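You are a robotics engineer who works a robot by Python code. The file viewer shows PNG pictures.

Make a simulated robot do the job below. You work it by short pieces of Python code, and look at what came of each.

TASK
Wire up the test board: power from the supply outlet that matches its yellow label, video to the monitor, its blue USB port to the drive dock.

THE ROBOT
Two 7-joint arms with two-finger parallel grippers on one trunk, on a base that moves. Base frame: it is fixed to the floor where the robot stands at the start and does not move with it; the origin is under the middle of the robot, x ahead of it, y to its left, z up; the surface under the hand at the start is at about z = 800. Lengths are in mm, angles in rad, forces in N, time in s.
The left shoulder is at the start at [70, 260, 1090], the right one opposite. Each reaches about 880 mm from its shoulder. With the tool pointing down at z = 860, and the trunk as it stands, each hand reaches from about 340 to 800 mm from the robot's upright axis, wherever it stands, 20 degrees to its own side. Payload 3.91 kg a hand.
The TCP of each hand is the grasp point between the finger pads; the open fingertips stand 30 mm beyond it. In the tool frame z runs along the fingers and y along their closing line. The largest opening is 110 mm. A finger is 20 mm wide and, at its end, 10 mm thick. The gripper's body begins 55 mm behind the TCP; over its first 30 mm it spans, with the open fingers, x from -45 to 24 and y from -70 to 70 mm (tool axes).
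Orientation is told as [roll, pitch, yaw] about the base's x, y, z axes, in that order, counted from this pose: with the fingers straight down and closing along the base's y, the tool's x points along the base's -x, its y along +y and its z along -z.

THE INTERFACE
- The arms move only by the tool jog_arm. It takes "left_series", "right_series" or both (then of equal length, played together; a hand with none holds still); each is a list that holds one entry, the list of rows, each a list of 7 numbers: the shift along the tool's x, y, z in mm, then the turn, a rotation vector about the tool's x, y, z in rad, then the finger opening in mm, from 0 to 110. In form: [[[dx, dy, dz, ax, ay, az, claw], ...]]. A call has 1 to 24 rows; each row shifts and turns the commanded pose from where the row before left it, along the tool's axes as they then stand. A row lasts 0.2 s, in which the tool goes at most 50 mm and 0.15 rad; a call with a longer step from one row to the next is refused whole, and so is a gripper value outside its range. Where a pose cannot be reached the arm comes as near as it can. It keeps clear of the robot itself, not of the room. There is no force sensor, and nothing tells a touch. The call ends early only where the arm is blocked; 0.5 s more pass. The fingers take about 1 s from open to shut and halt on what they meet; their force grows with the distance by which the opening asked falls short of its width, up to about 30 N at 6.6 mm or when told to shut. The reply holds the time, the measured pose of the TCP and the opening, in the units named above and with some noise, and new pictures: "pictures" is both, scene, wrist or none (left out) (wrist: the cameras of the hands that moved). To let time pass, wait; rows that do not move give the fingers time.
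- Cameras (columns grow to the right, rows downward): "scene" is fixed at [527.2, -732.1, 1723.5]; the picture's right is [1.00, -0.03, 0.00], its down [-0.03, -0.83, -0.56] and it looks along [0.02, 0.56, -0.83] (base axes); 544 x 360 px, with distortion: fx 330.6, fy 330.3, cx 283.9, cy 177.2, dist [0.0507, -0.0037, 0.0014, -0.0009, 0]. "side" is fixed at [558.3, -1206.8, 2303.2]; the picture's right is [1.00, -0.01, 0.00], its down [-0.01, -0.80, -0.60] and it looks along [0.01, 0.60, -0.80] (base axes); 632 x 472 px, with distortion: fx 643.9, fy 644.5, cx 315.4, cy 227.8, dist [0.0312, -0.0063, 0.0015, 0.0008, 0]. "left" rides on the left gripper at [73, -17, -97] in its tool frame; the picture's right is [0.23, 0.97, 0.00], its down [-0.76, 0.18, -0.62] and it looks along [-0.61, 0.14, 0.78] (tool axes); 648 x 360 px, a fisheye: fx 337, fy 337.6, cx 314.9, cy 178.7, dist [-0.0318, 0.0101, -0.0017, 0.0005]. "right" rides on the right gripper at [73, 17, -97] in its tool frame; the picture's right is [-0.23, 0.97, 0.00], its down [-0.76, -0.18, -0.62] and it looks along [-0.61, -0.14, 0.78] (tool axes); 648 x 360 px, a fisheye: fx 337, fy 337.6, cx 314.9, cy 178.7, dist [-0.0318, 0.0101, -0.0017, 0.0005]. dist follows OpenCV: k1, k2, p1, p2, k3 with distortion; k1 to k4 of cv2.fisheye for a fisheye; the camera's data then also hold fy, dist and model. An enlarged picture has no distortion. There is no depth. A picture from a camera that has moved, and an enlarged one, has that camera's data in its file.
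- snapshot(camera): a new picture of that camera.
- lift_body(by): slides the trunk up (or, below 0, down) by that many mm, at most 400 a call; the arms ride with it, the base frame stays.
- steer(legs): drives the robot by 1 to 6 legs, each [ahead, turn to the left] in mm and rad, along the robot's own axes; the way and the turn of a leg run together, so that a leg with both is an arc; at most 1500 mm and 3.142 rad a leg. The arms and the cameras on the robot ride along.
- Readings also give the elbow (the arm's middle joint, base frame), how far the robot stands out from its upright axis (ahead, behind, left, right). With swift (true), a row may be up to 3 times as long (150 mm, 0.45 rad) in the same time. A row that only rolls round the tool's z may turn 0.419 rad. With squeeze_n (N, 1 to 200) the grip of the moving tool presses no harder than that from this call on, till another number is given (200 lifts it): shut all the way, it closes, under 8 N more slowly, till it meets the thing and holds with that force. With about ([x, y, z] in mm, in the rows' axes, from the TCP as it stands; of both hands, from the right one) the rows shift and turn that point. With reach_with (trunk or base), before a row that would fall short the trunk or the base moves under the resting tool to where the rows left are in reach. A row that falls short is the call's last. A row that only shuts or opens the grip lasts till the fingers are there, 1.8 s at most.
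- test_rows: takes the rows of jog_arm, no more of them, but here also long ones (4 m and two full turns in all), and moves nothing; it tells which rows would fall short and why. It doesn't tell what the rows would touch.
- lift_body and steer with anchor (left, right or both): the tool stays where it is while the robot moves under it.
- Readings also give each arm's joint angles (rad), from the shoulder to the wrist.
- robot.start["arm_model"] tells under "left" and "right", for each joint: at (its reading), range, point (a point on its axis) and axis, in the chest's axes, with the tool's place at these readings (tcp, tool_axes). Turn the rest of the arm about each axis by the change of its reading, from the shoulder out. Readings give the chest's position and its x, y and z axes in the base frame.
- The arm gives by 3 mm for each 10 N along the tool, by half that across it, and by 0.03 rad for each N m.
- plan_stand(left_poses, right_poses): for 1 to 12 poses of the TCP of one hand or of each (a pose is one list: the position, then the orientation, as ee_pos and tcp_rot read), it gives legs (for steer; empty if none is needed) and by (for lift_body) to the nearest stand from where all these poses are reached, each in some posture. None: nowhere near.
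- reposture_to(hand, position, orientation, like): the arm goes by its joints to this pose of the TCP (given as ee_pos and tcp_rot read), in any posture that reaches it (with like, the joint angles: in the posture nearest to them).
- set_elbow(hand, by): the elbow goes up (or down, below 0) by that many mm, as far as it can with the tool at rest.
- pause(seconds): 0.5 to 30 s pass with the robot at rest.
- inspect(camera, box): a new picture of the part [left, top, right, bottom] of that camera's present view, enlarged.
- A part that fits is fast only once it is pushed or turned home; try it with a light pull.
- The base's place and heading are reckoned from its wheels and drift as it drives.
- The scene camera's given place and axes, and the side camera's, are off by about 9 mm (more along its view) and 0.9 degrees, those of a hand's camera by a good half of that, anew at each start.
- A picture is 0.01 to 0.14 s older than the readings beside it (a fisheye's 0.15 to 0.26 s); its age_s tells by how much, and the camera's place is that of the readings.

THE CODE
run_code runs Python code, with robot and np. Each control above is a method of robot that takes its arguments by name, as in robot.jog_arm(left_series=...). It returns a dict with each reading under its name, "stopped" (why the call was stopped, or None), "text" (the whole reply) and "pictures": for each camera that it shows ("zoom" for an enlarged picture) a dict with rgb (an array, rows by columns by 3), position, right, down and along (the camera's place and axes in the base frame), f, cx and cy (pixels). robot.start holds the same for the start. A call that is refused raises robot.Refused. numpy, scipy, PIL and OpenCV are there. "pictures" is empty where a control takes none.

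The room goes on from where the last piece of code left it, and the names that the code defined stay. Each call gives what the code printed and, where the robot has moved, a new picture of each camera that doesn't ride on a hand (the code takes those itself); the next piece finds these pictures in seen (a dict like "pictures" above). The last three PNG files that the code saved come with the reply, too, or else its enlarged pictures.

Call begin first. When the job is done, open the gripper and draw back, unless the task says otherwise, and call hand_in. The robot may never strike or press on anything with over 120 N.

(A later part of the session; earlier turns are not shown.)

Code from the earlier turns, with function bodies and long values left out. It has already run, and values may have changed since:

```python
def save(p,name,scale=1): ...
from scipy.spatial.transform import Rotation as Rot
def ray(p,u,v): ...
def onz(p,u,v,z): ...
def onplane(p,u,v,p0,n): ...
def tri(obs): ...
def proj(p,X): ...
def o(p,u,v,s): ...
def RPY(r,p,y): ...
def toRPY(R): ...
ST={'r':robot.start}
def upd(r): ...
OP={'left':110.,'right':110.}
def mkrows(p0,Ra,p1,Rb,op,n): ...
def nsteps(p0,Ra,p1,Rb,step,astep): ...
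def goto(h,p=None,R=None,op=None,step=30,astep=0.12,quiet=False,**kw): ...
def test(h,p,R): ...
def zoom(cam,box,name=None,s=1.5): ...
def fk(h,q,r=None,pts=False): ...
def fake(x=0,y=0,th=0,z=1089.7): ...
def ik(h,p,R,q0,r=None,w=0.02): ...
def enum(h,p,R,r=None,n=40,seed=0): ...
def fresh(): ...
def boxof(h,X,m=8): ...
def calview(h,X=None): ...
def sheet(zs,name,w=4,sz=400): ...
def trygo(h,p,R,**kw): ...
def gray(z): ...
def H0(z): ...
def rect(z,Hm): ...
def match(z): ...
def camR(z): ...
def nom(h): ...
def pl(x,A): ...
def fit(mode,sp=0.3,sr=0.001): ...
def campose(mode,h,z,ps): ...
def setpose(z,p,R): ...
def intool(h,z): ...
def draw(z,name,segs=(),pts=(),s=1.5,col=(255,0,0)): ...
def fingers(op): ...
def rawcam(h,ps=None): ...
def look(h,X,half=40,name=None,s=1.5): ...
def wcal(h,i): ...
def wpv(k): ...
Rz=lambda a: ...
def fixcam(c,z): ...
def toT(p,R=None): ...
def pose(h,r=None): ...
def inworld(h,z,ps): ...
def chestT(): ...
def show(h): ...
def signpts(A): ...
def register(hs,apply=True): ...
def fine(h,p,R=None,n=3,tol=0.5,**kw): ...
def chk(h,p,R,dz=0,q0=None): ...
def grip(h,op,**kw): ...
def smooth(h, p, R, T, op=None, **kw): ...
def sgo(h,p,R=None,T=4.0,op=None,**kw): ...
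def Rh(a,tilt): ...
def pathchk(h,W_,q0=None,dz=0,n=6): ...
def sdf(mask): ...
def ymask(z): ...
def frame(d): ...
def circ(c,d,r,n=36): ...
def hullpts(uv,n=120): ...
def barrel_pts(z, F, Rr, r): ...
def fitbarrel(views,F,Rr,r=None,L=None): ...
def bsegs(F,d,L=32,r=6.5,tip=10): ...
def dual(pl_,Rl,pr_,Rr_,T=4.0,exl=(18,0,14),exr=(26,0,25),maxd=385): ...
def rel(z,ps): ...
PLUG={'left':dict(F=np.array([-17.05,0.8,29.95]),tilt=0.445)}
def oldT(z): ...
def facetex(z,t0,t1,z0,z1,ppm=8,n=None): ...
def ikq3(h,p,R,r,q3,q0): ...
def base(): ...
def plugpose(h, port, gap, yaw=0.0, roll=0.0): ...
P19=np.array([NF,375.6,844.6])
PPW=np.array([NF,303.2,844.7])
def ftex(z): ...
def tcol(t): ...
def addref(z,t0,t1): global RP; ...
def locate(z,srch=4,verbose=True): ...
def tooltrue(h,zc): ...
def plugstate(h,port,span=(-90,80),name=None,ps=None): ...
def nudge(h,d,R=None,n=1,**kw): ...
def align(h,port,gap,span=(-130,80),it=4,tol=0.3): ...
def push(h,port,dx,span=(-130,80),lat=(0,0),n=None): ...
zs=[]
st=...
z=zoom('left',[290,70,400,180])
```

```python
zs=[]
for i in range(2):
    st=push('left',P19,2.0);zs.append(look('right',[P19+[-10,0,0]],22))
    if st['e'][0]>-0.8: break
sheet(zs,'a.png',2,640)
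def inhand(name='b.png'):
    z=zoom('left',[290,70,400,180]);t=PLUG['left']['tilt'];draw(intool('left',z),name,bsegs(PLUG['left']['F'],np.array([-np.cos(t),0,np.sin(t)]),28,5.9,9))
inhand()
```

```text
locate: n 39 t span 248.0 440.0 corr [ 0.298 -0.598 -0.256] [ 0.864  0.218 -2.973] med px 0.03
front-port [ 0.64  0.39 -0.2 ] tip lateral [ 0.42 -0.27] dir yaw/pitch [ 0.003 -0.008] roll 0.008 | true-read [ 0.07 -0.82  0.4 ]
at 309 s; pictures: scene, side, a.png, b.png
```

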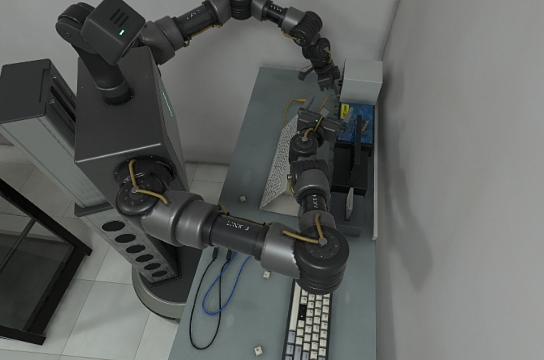

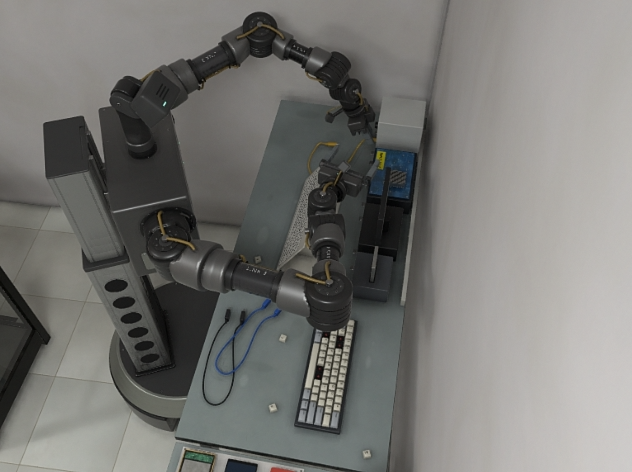

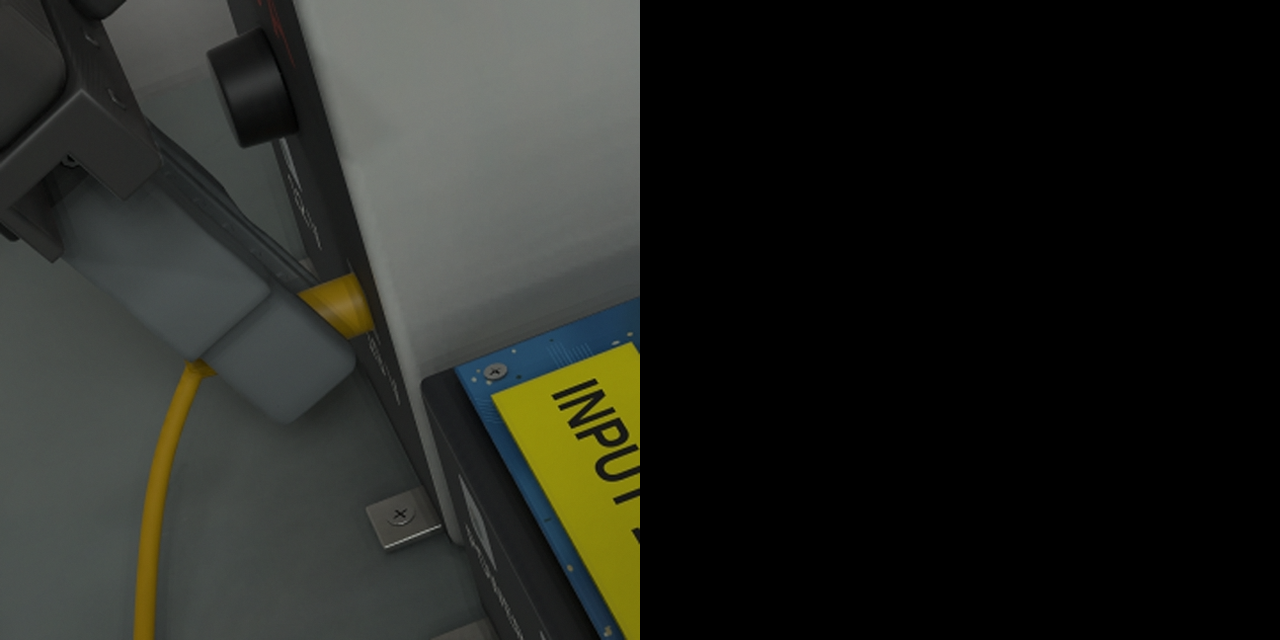

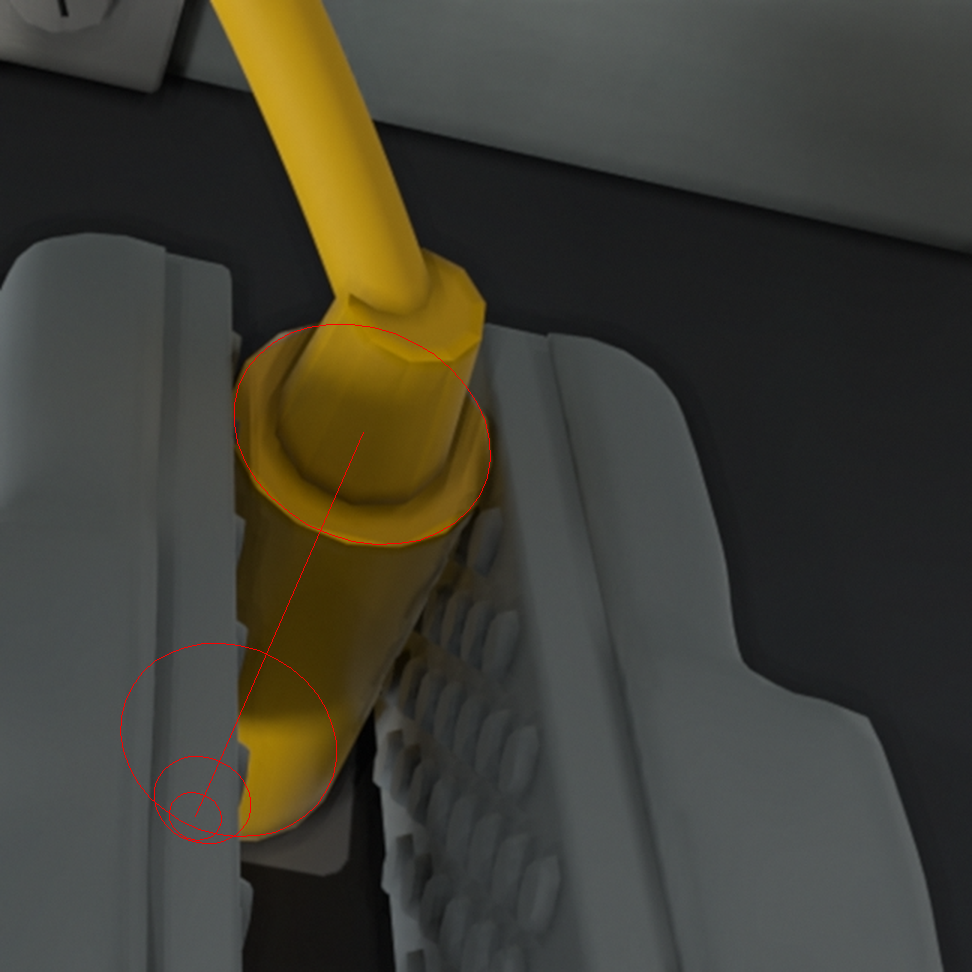

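```python
st=push('left',P19,1.5)
st=push('left',P19,-4.8)
st=push('left',P19,-2.0)
st=push('left',P19,2.5)
look('right',[P19+[-10,0,0]],22,'a.png')
```

```text
locate: n 39 t span 248.0 440.0 corr [ 0.729 -1.104 -0.528] [ 0.433  0.218 -2.168] med px 0.04
front-port [ 0.66  0.39 -0.18] tip lateral [ 0.42 -0.29] dir yaw/pitch [ 0.003 -0.012] roll 0.008 | true-read [ 0.09 -0.81  0.35]
locate: n 39 t span 248.0 440.0 corr [ 0.018 -0.749 -0.413] [-0.29   0.27  -2.467] med px 0.04
front-port [ 0.67  0.36 -0.2 ] tip lateral [ 0.41 -0.23] dir yaw/pitch [ 0.005 -0.003] roll 0.01 | true-read [ 0.1  -0.82  0.38]
locate: n 39 t span 248.0 440.0 corr [-0.005 -0.877 -0.56 ] [ 0.057  0.102 -2.654] med px 0.04
front-port [ 0.67  0.33 -0.21] tip lateral [ 0.39 -0.19] dir yaw/pitch [0.007 0.002] roll 0.011 | true-read [ 0.06 -0.8   0.41]
locate: n 39 t span 248.0 440.0 corr [ 0.234 -0.457 -0.179] [ 0.105  0.263 -1.155] med px 0.04
front-port [ 0.65  0.34 -0.22] tip lateral [ 0.37 -0.24] dir yaw/pitch [ 0.003 -0.002] roll 0.008 | true-read [ 0.06 -0.84  0.32]
at 313 s; pictures: scene, side, a.png
```

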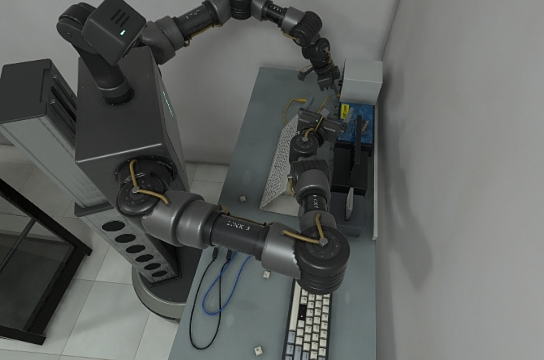

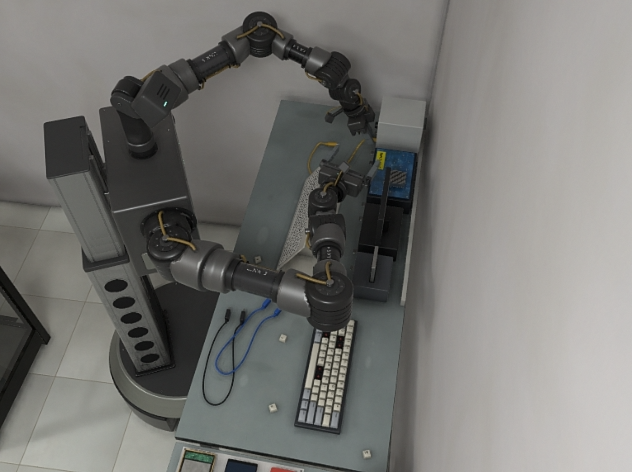

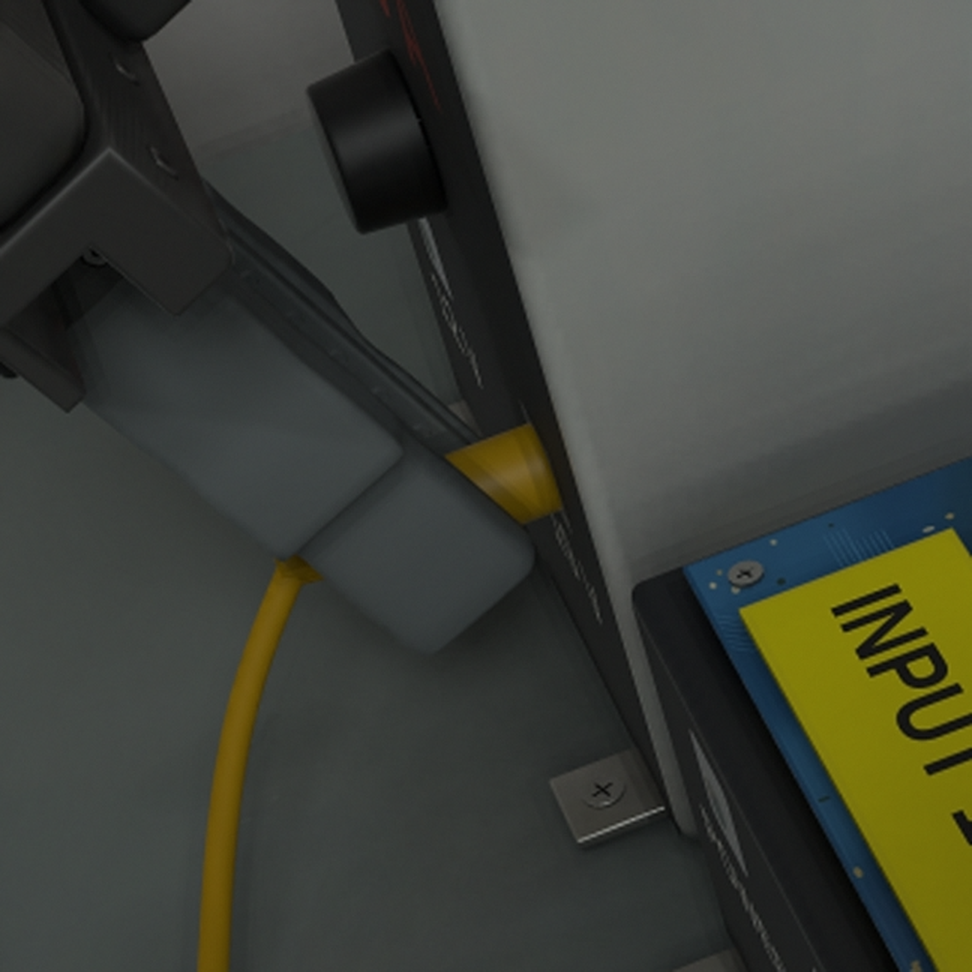

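```python
grip('left',22)
p0,R_=pose('left');goto('left',p0-R_[:,2]*70,R_,step=12)
look('right',[P19+[-10,0,0]],22,'a.png')
trygo('right',[660,-20,1090],Rh(1.2,0.4))
trygo('left',[580,330,930],RPY(0,-0.1,-0.4),op=50)
fresh();print(ST['r']['stands out'])
p=robot.snapshot(camera='left')['pictures']['left']; save(p,'b.png',2);raw=inworld('left',p,pose('left'))
```

```text
left t 313.7 [686.3 375.2 866.4] [ 0.009 -0.443 -0.   ] op 21.6 q [ 1.78  0.4  -2.    1.3  -0.9   0.07  2.08] elb [ 348.  418. 1160.]
left t 315.3 [655.7 373.3 928.4] [ 0.009 -0.444 -0.   ] op 21.6 q [ 1.91  0.48 -1.96  1.46 -0.99  0.09  2.14] elb [ 315.  431. 1202.]
right t 316.8 [ 657.8  -22.6 1089.8] [ 0.002  1.17  -1.934] op 109.5 q [ 2.21  0.94 -1.95  2.41 -0.5  -0.43 -0.92] elb [ 630. -483. 1237.]
left t 318.3 [579.3 332.6 930.8] [-0.001 -0.105 -0.398] op 50.4 q [ 2.03  0.4  -2.07  1.55 -1.16  0.4   1.86] elb [ 325.  405. 1238.]
[647.0, 284.0, 463.0, 623.0]
at 319 s; pictures: scene, side, a.png, b.png
```

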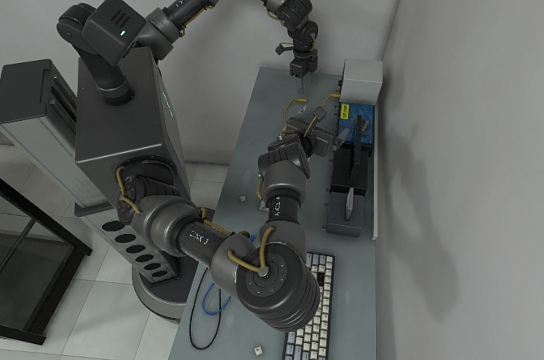

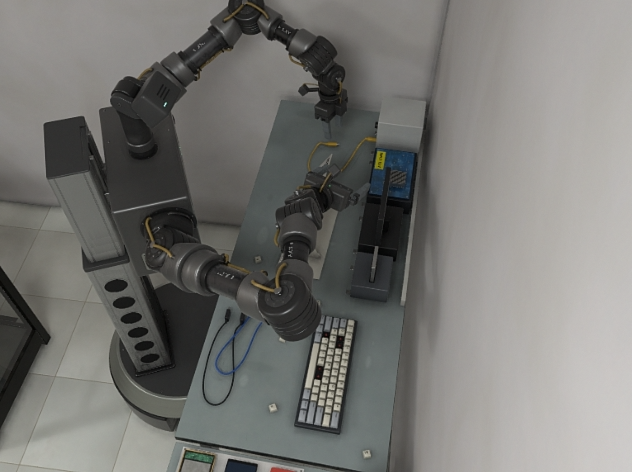

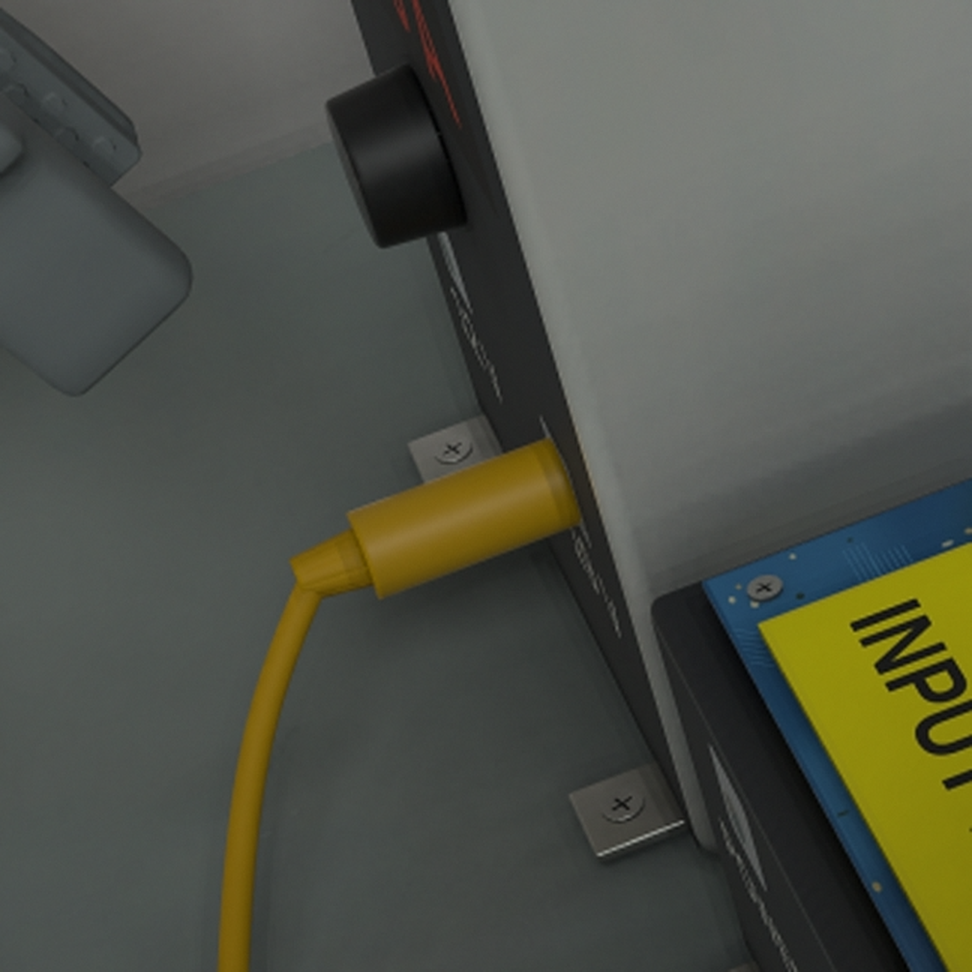

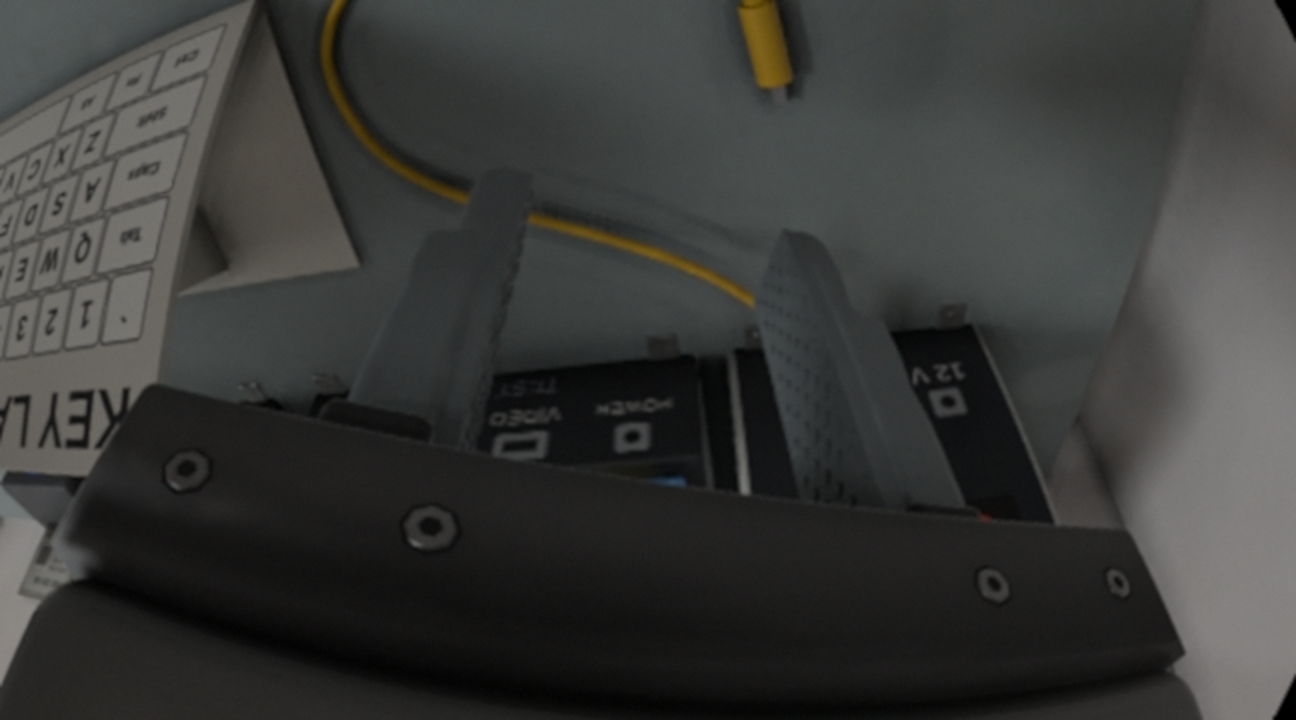

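```python
Ra_=onz(*o(raw,759,8,2),806);Fa=onz(*o(raw,774,80,2),806);ya=np.arctan2(*(Fa-Ra_)[1::-1]);print(Ra_,Fa,ya)
C0=(Ra_+Fa)/2
trygo('left',C0+[-45,-25,95],RPY(0,-0.17,ya-0.3));fresh();u1=look('left',[C0],45)
trygo('left',C0+[-25,0,62],RPY(0,-0.17,ya),op=44);fresh();u2=look('left',[C0],55);print(ST['r']['stands out'])
x=fitbarrel([u1,u2],Fa,Ra_,5.87,28);Fa=x[:3];da=(x[:3]-x[3:6])/28
draw(u1,'a.png',bsegs(Fa,da,28,5.9,9));draw(u2,'b.png',bsegs(Fa,da,28,5.9,9))
```

```text
[561.155 369.146 806.   ] [586.964 371.968 806.   ] 0.10891750213517282
left t 320.1 [530.  347.3 902.2] [ 0.003 -0.171 -0.192] op 50.4 q [ 1.99  0.58 -2.02  1.81 -1.13  0.2   2.14] elb [ 276.  456. 1220.]
left t 322.3 [549.9 367.4 868.4] [-0.001 -0.163  0.11 ] op 43.3 q [ 1.91  0.55 -2.05  1.7  -1.12  0.14  2.36] elb [ 298.  451. 1193.]
[620.0, 284.0, 513.0, 622.0]
front [584.123 371.556 810.644] dir [ 0.985  0.149 -0.091] L 28.0 r 5.87 med err 0.057 inl 0.86
at 323 s; pictures: scene, side, a.png, b.png
```

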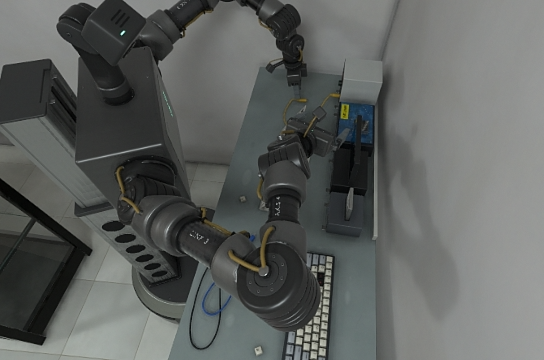

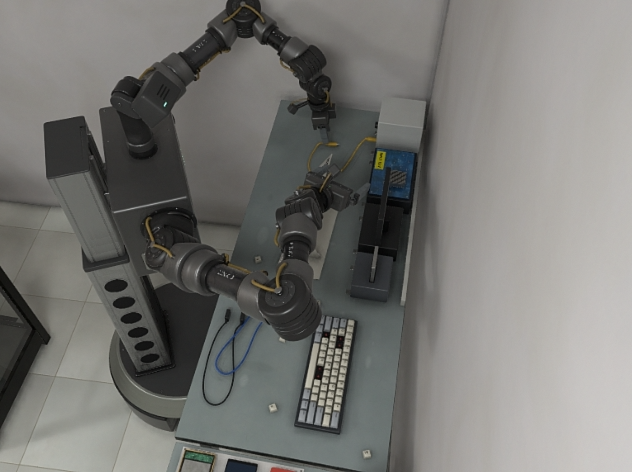

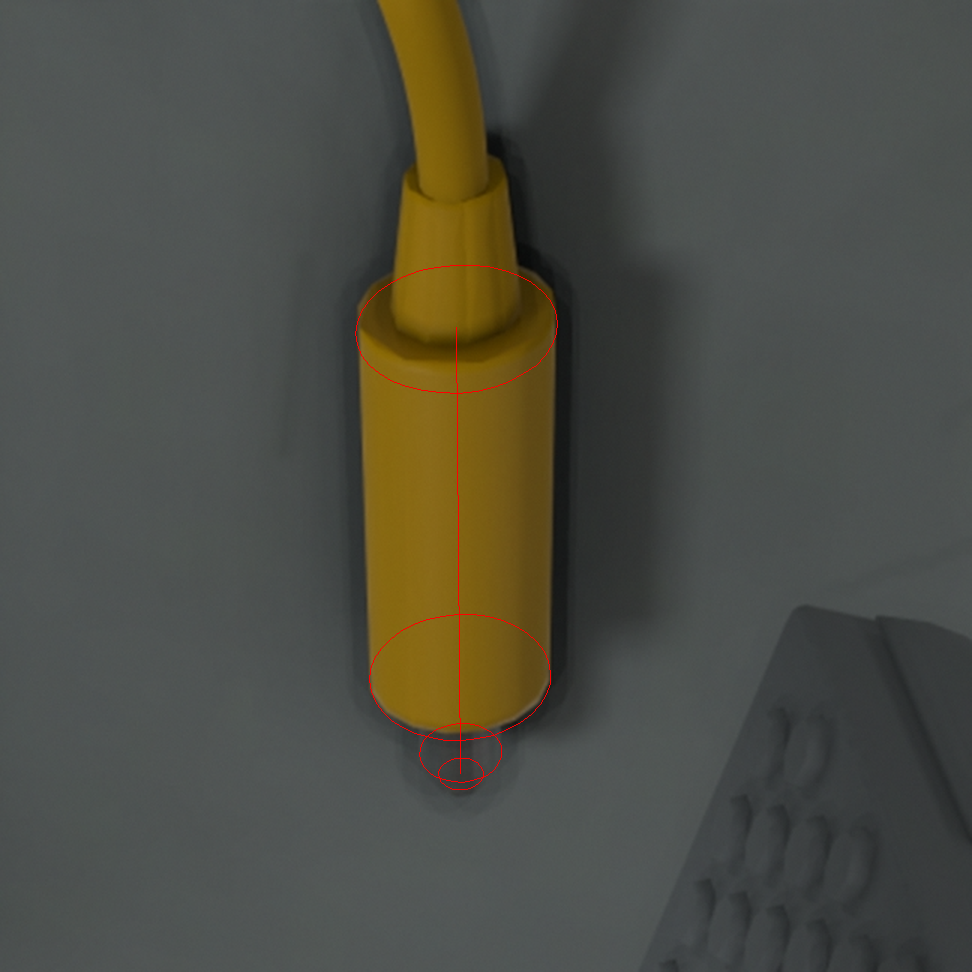

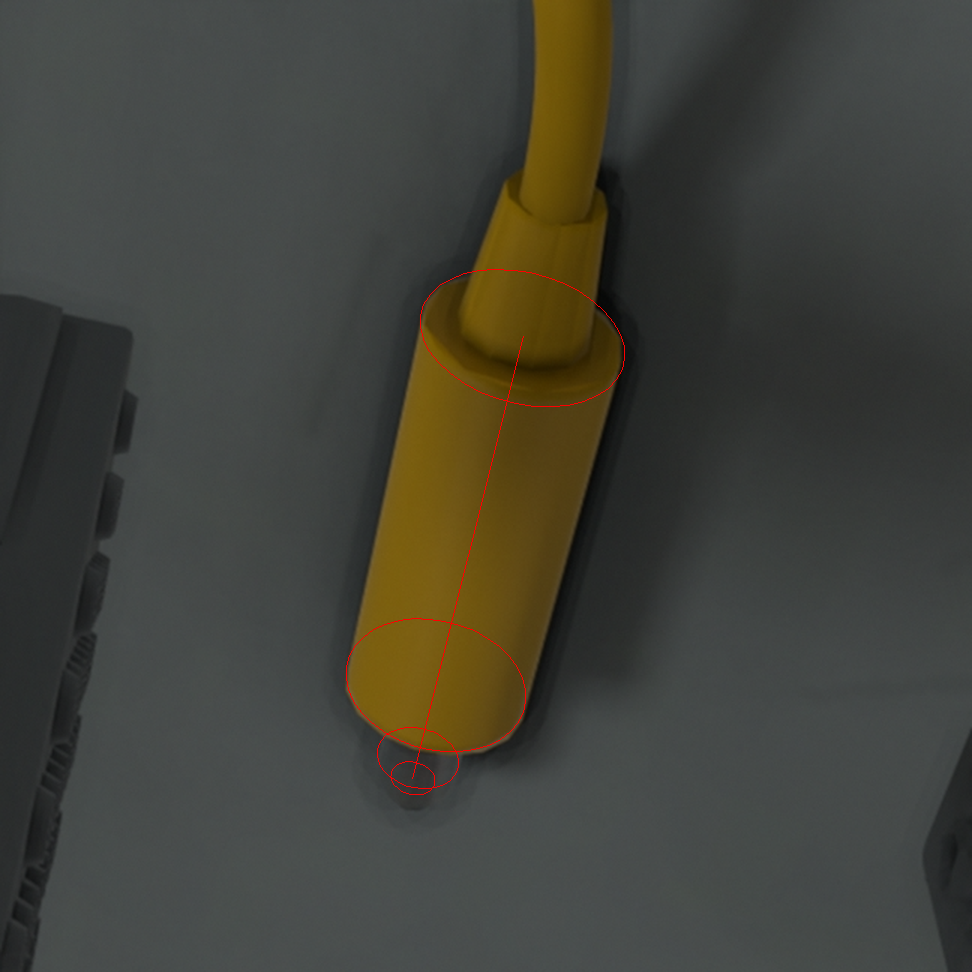

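```python
for z,r_,f_ in ((u1,(456,312),(460,682)),(u2,(524,326),(436,694))):
    Ra_=onz(*o(z,*r_,1.5),806.2);Fa=onz(*o(z,*f_,1.5),806.2);ya=np.arctan2(*(Fa-Ra_)[1::-1]);print(Ra_,Fa,ya,np.linalg.norm(Fa-Ra_))
da=np.array([np.cos(ya),np.sin(ya),0]);Rg=RPY(0,-0.17,ya)
tipc=Fa-da*17.5;tipc[2]=802.6+1.0   # +1: the readings stood about 1 mm above the visual fix here
Pg=tipc-Rg[:,2]*30
fine('left',Pg+[0,0,8],Rg,op=30,step=12,n=2,tol=0.8)
fine('left',Pg,Rg,step=6,n=2,tol=0.7)
grip('left',0)
z=zoom('left',[280,70,400,190],'a.png')
goto('left',pose('left')[0]+[0,0,45],Rg,step=12)
z=zoom('left',[280,70,400,190],'b.png')
```

```text
[559.859 368.211 806.2  ] [588.058 372.348 806.2  ] 0.14567295671801156 28.50099275073247
[560.089 368.585 806.2  ] [588.46  372.804 806.2  ] 0.1476399622438188 28.683422581976604
left t 324.5 [566.8 369.4 840.8] [-0.001 -0.167  0.154] op 29.5 q [ 1.85  0.51 -2.05  1.61 -1.1   0.11  2.37] elb [ 313.  447. 1176.]
left t 325.7 [566.  370.2 833.4] [-0.002 -0.169  0.145] op 29.5 q [ 1.83  0.51 -2.05  1.61 -1.09  0.1   2.35] elb [ 315.  444. 1168.]
left t 326.5 [566.1 370.3 833.2] [-0.002 -0.167  0.145] op 10.4 q [ 1.83  0.51 -2.05  1.61 -1.09  0.1   2.35] elb [ 315.  444. 1168.]
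left t 327.8 [565.3 371.3 878.2] [ 0.006 -0.168  0.151] op 10.4 q [ 1.91  0.51 -2.04  1.63 -1.14  0.15  2.38] elb [ 306.  443. 1199.]
at 328 s; pictures: scene, side, a.png, b.png
```

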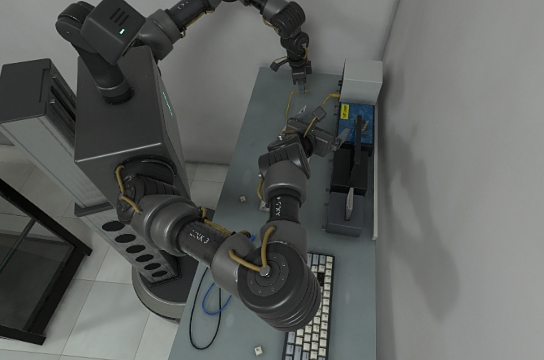

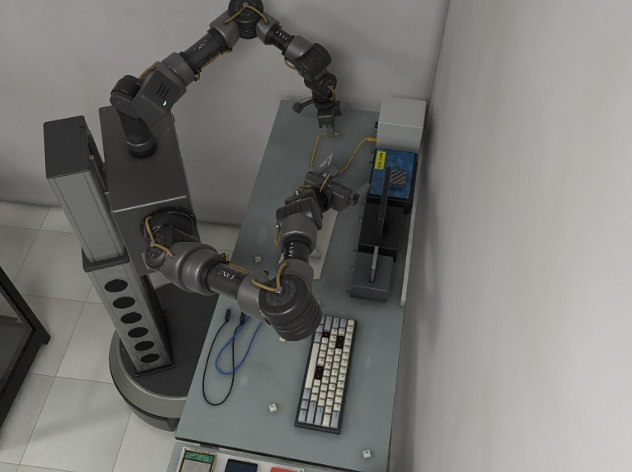

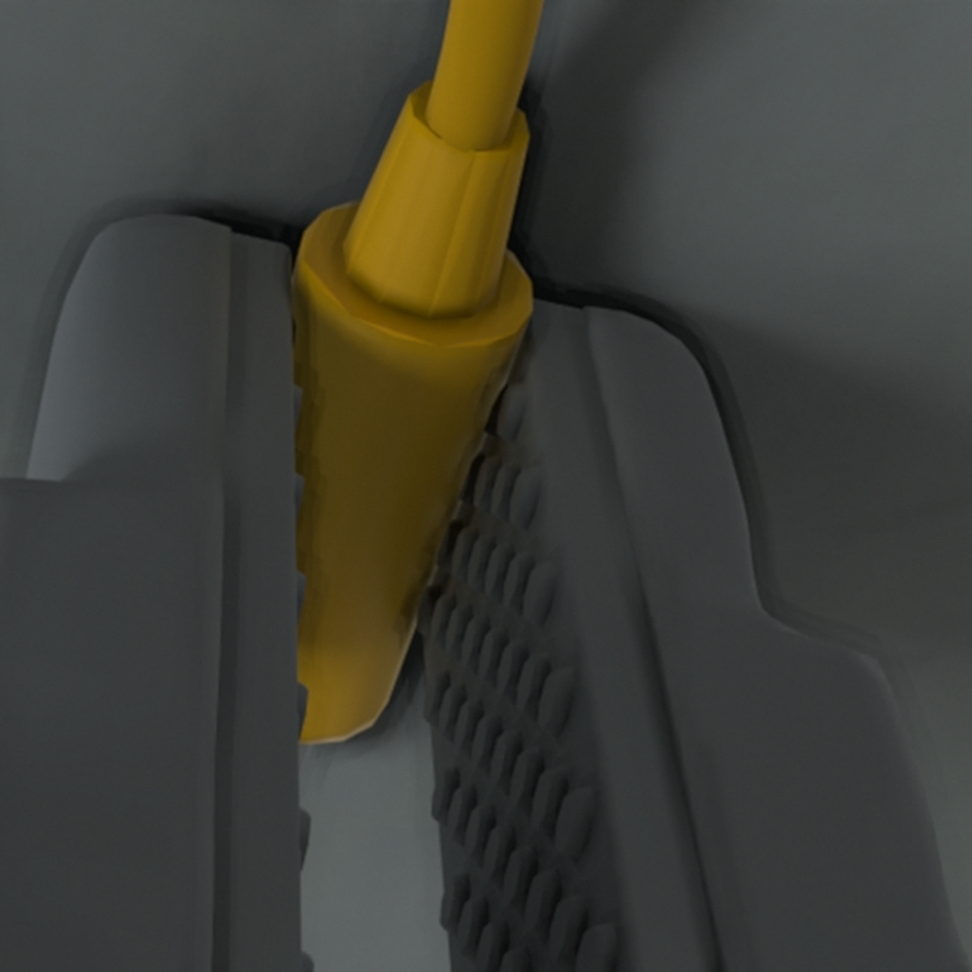

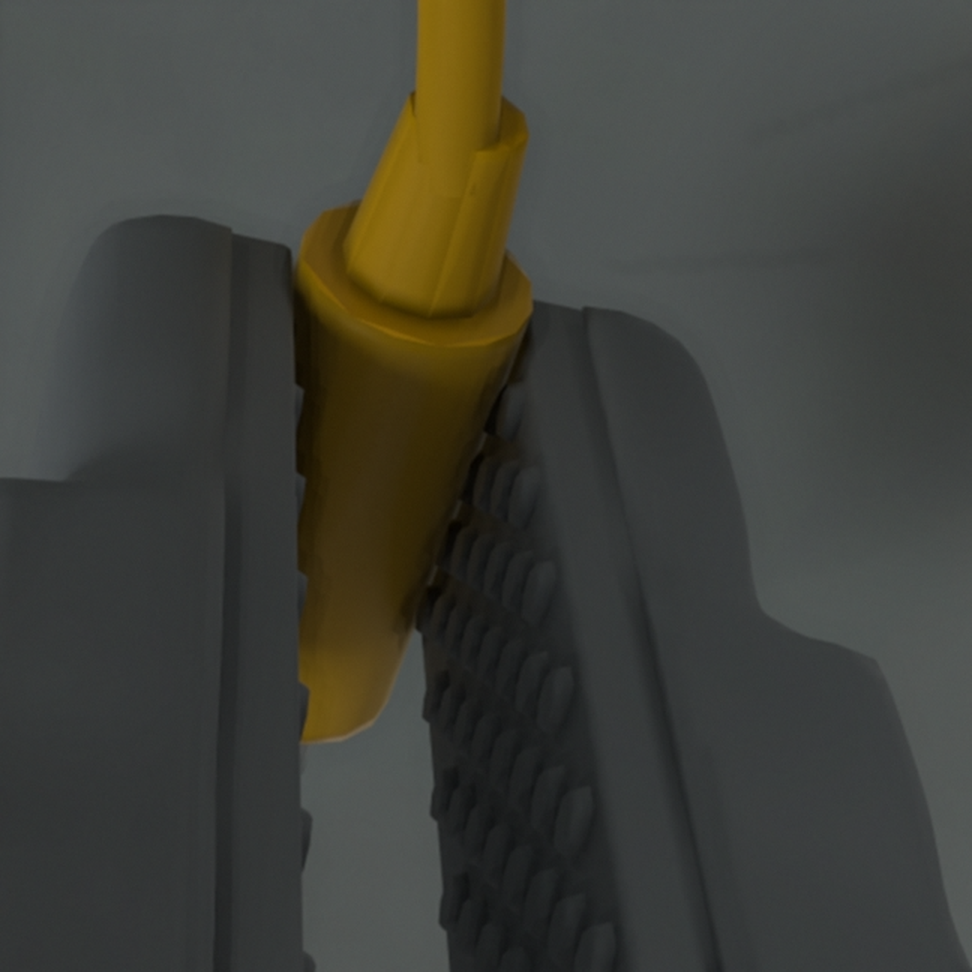

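```python
zt=intool('left',z);tl=0.167;dt=np.array([-np.cos(tl),0,np.sin(tl)])
Rg_=RPY(-0.002,-0.167,0.145);F0=Rg_.T@(Fa-np.array([566.1,370.3,832.4]));print(F0)
o_,d_=ray(*o(zt,414,277,1.5));Rr0=F0-dt*28;Rr1=o_+d_*((Rr0-o_)@d_);print(Rr0,Rr1)
PLUG['left']=dict(F=Rr1+dt*28,tilt=tl)
draw(zt,'b.png',bsegs(PLUG['left']['F'],dt,28,5.9,9))
p,R=plugpose('left',PPW+[0,0,15],60);trygo('left',p,R,step=15)
trygo('right',[668,60,1035],Rh(1.3,0.15))
st=align('left',PPW,25,(-70,140),it=2,tol=0.6)
w1=look('right',[PPW+[-22,0,0]],28,'a.png')
```

```text
[-17.82   -0.694  29.575]
[ 9.791 -0.694 24.921] [10.987  0.419 25.272]
left t 329.7 [633.8 301.4 886. ] [-0.002 -0.167 -0.   ] op 10.4 q [ 1.9   0.28 -2.02  1.42 -1.13  0.26  2.27] elb [ 368.  382. 1198.]
right t 331.0 [ 667.6   61.2 1034.1] [-0.014  1.424 -1.859] op 109.5 q [ 1.72  0.81 -1.88  2.25  0.07 -0.58 -1.52] elb [ 682. -415. 1129.]
locate: n 26 t span 248.0 440.0 corr [ 0.888 -0.977 -0.429] [ 1.368  0.174 -1.851] med px 0.05
front-port [-59.11  -2.6   14.06] tip lateral [-2.63 14.05] dir yaw/pitch [-0.002 -0.001] roll -0.0 | true-read [ 0.62 -1.03 -0.49]
locate: n 32 t span 248.0 440.0 corr [ 0.644 -0.073 -0.735] [ 1.148  0.123 -3.355] med px 0.06
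front-port [-24.61  -0.56   0.41] tip lateral [-0.6   0.42] dir yaw/pitch [-0.004  0.001] roll -0.001 | true-read [ 1.5   0.03 -0.25]
at 333 s; pictures: scene, side, b.png, a.png
```

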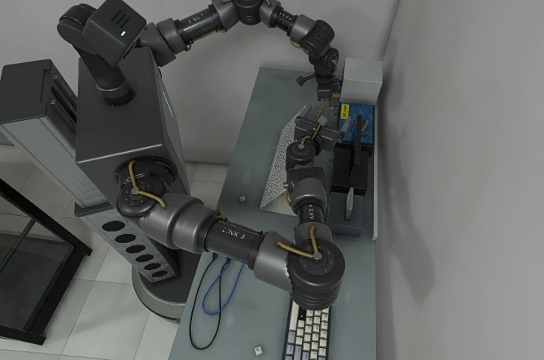

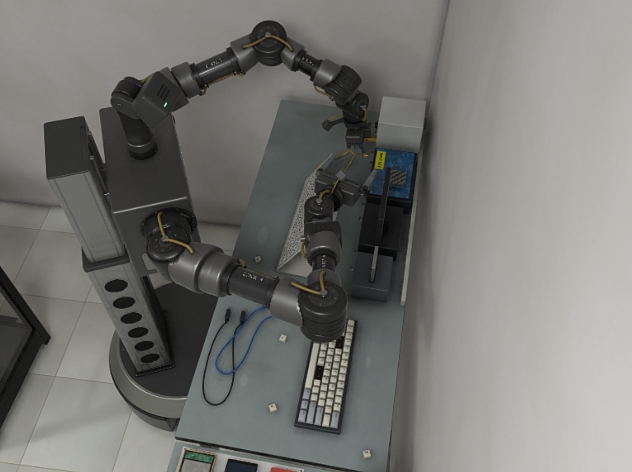

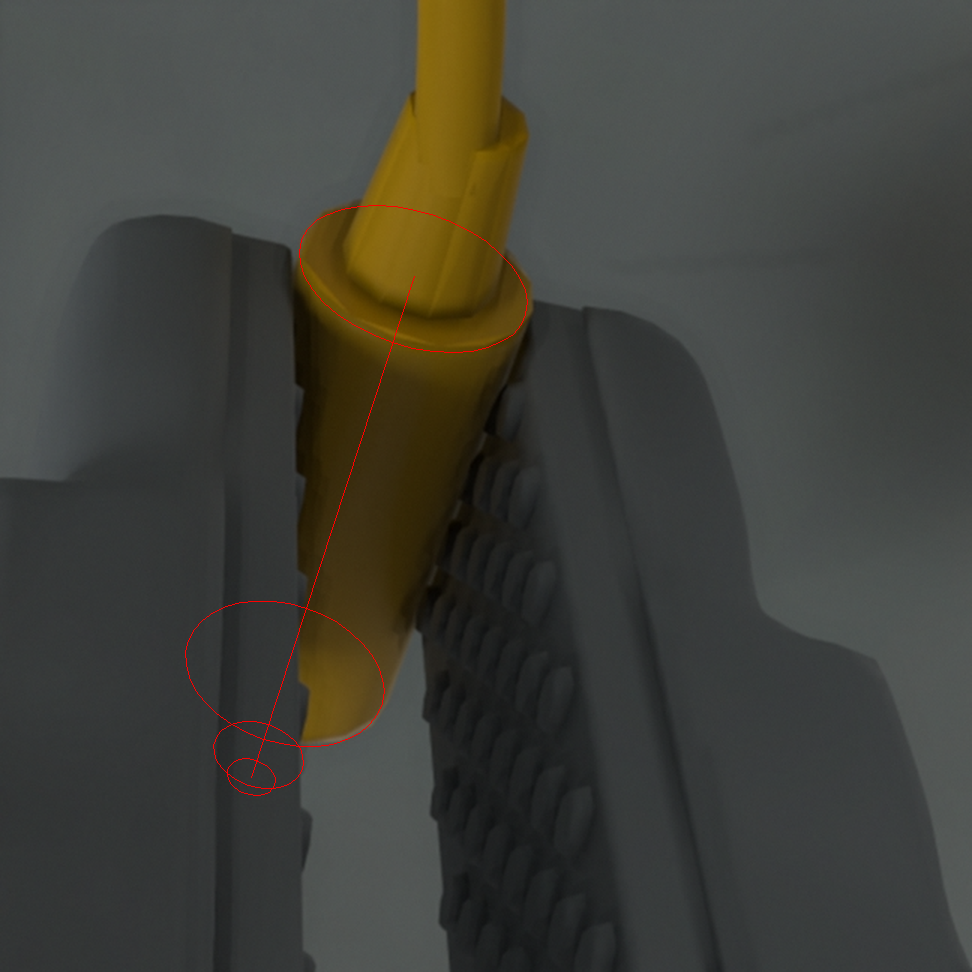

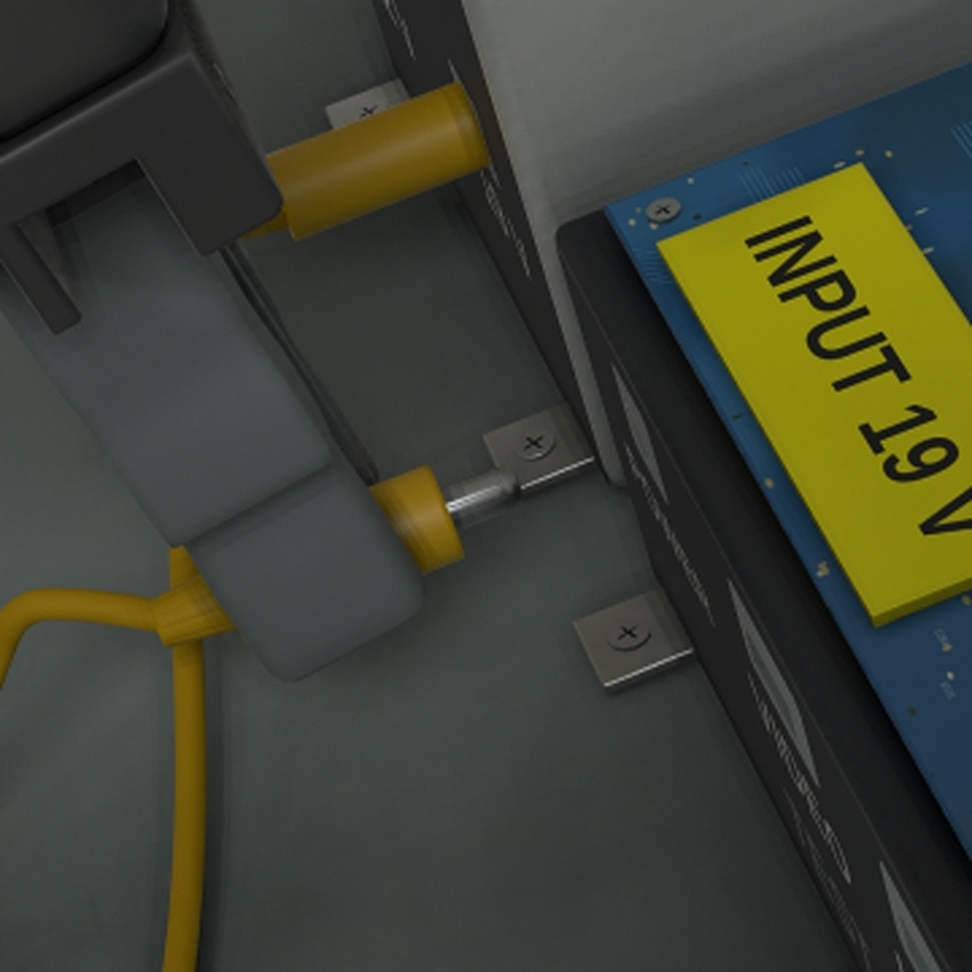

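```python
def anchor(z,X,u,v):
    o_,d_=ray(z,u,v);sh=(X-o_)-d_*((X-o_)@d_);print('cam shift',sh);return setpose(z,z['position']+sh,camR(z))
w1a=anchor(w1,PPW,*o(w1,640,438,1.5)[1:])
Fw=PPW+st['e']
for nme,(u,v),s_ in (('tip',(518,484),9),('front',(446,512),0),('relief',(160,622),-37)):
    Xp=Fw+st['d']*s_;Xs=onplane(*o(w1a,u,v,1.5),Xp,[0,1,0]);print(nme,'seen-pred',Xs-Xp)
draw(w1a,'a.png',bsegs(Fw,st['d'],28,5.9,9)+[circ(PPW,np.array([1.,0,0]),3.35),np.array([PPW+[0,a,b] for a,b in ((7.1,7.1),(7.1,-7.1),(-7.1,-7.1),(-7.1,7.1),(7.1,7.1))])])
```

```text
cam shift [2.118 1.074 1.604]
tip seen-pred [-0.108  0.     0.364]
front seen-pred [-0.344  0.     0.384]
relief seen-pred [0.176 0.    0.634]
at 333 s; pictures: a.png
```

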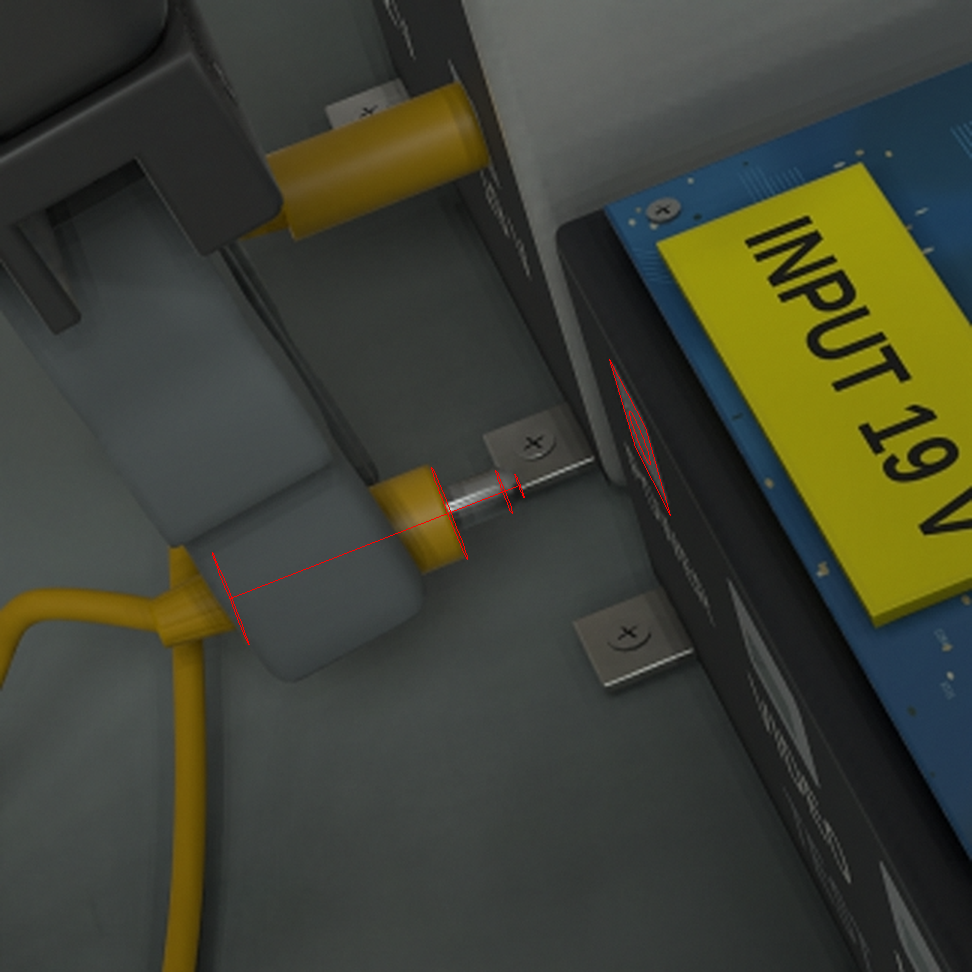

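```python
PLUG['left']['F']=PLUG['left']['F']+st['R'].T@[-0.3,0,0.35]
SP=(-70,140)
st=align('left',PPW,13,SP)
def insert(h,port,SP,first,steps,home=-0.9,cam=None,maxlag=9):
    st=plugstate(h,port,SP);e0=st['e'][0];tot=0;zs=[]
    for dx in [first]+list(steps):
        st=push(h,port,dx,SP);tot+=dx;lag=tot-(st['e'][0]-e0);print('   pushed',tot,'lag',round(lag,1))
        if cam: zs.append(look(cam,[port+[-10,0,0]],22))
        if st['e'][0]>home or lag>maxlag or ST['r']['stopped']: break
    if zs: sheet(zs[-4:],'a.png',2,600)
    return st,lag
st,lag=insert('left',PPW,SP,5.5,[4,3,2.5,2,2],cam='right')
inhand()
```

```text
locate: n 32 t span 248.0 440.0 corr [ 0.697 -0.017 -0.709] [ 1.206  0.169 -3.274] med px 0.06
front-port [-24.92  -0.44   0.89] tip lateral [-0.47  0.9 ] dir yaw/pitch [-0.004  0.001] roll -0.001 | true-read [ 1.61  0.07 -0.22]
locate: n 31 t span 248.0 440.0 corr [ 1.103 -0.383 -0.035] [ 1.657  0.143 -3.138] med px 0.06
front-port [-12.62  -0.55   0.26] tip lateral [-0.59  0.27] dir yaw/pitch [-0.004  0.001] roll -0.001 | true-read [ 2.1  -0.22  0.35]
locate: n 31 t span 248.0 440.0 corr [ 0.771 -0.896 -0.194] [ 1.152  0.161 -3.793] med px 0.06
front-port [-13.46   1.2    0.66] tip lateral [1.16 0.67] dir yaw/pitch [-0.004  0.001] roll -0.001 | true-read [ 1.34 -0.3  -0.35]
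locate: n 31 t span 248.0 440.0 corr [ 0.632 -1.223 -1.381] [ 1.055  0.127 -2.831] med px 0.06
front-port [-13.05   0.06  -0.6 ] tip lateral [ 0.02 -0.6 ] dir yaw/pitch [-0.004 -0.   ] roll -0.001 | true-read [ 0.52 -1.39 -1.  ]
locate: n 31 t span 248.0 440.0 corr [ 1.031 -1.163 -0.783] [ 0.966  0.13  -3.366] med px 0.05
front-port [-12.64   0.05  -0.06] tip lateral [ 0.02 -0.06] dir yaw/pitch [-0.004 -0.   ] roll -0.001 | true-read [ 0.75 -0.   -0.86]
locate: n 31 t span 248.0 440.0 corr [ 1.028 -1.166 -0.785] [ 0.966  0.109 -3.354] med px 0.06
front-port [-12.64   0.05  -0.06] tip lateral [ 0.02 -0.06] dir yaw/pitch [-0.004 -0.   ] roll -0.001 | true-read [ 0.75 -0.01 -0.86]
locate: n 31 t span 248.0 440.0 corr [ 0.728 -0.285 -0.555] [ 0.516  0.257 -2.312] med px 0.06
front-port [-7.96  0.27  0.58] tip lateral [0.23 0.55] dir yaw/pitch [-0.005 -0.003] roll -0.002 | true-read [ 0.96  0.02 -1.36]
   pushed 5.5 lag 0.8
locate: n 31 t span 248.0 440.0 corr [ 0.469 -0.907 -0.912] [ 0.641  0.233 -3.311] med px 0.05
front-port [-5.47  0.27  0.55] tip lateral [0.23 0.49] dir yaw/pitch [-0.004 -0.006] roll -0.002 | true-read [-0.   -1.64 -0.72]
   pushed 9.5 lag 2.3
locate: n 31 t span 248.0 440.0 corr [ 0.703 -1.026 -0.189] [ 1.38   0.061 -2.556] med px 0.05
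front-port [-3.98  0.27  0.64] tip lateral [0.24 0.52] dir yaw/pitch [-0.003 -0.014] roll -0.002 | true-read [ 0.75 -0.63 -0.78]
   pushed 12.5 lag 3.8
locate: n 31 t span 248.0 440.0 corr [ 1.55  -0.571 -0.212] [ 0.929  0.349 -3.405] med px 0.05
front-port [-0.59  0.26  0.54] tip lateral [0.23 0.48] dir yaw/pitch [-0.004 -0.006] roll -0.001 | true-read [1.47 0.47 0.37]
   pushed 15.0 lag 2.9
at 344 s; pictures: scene, side, a.png, b.png
```

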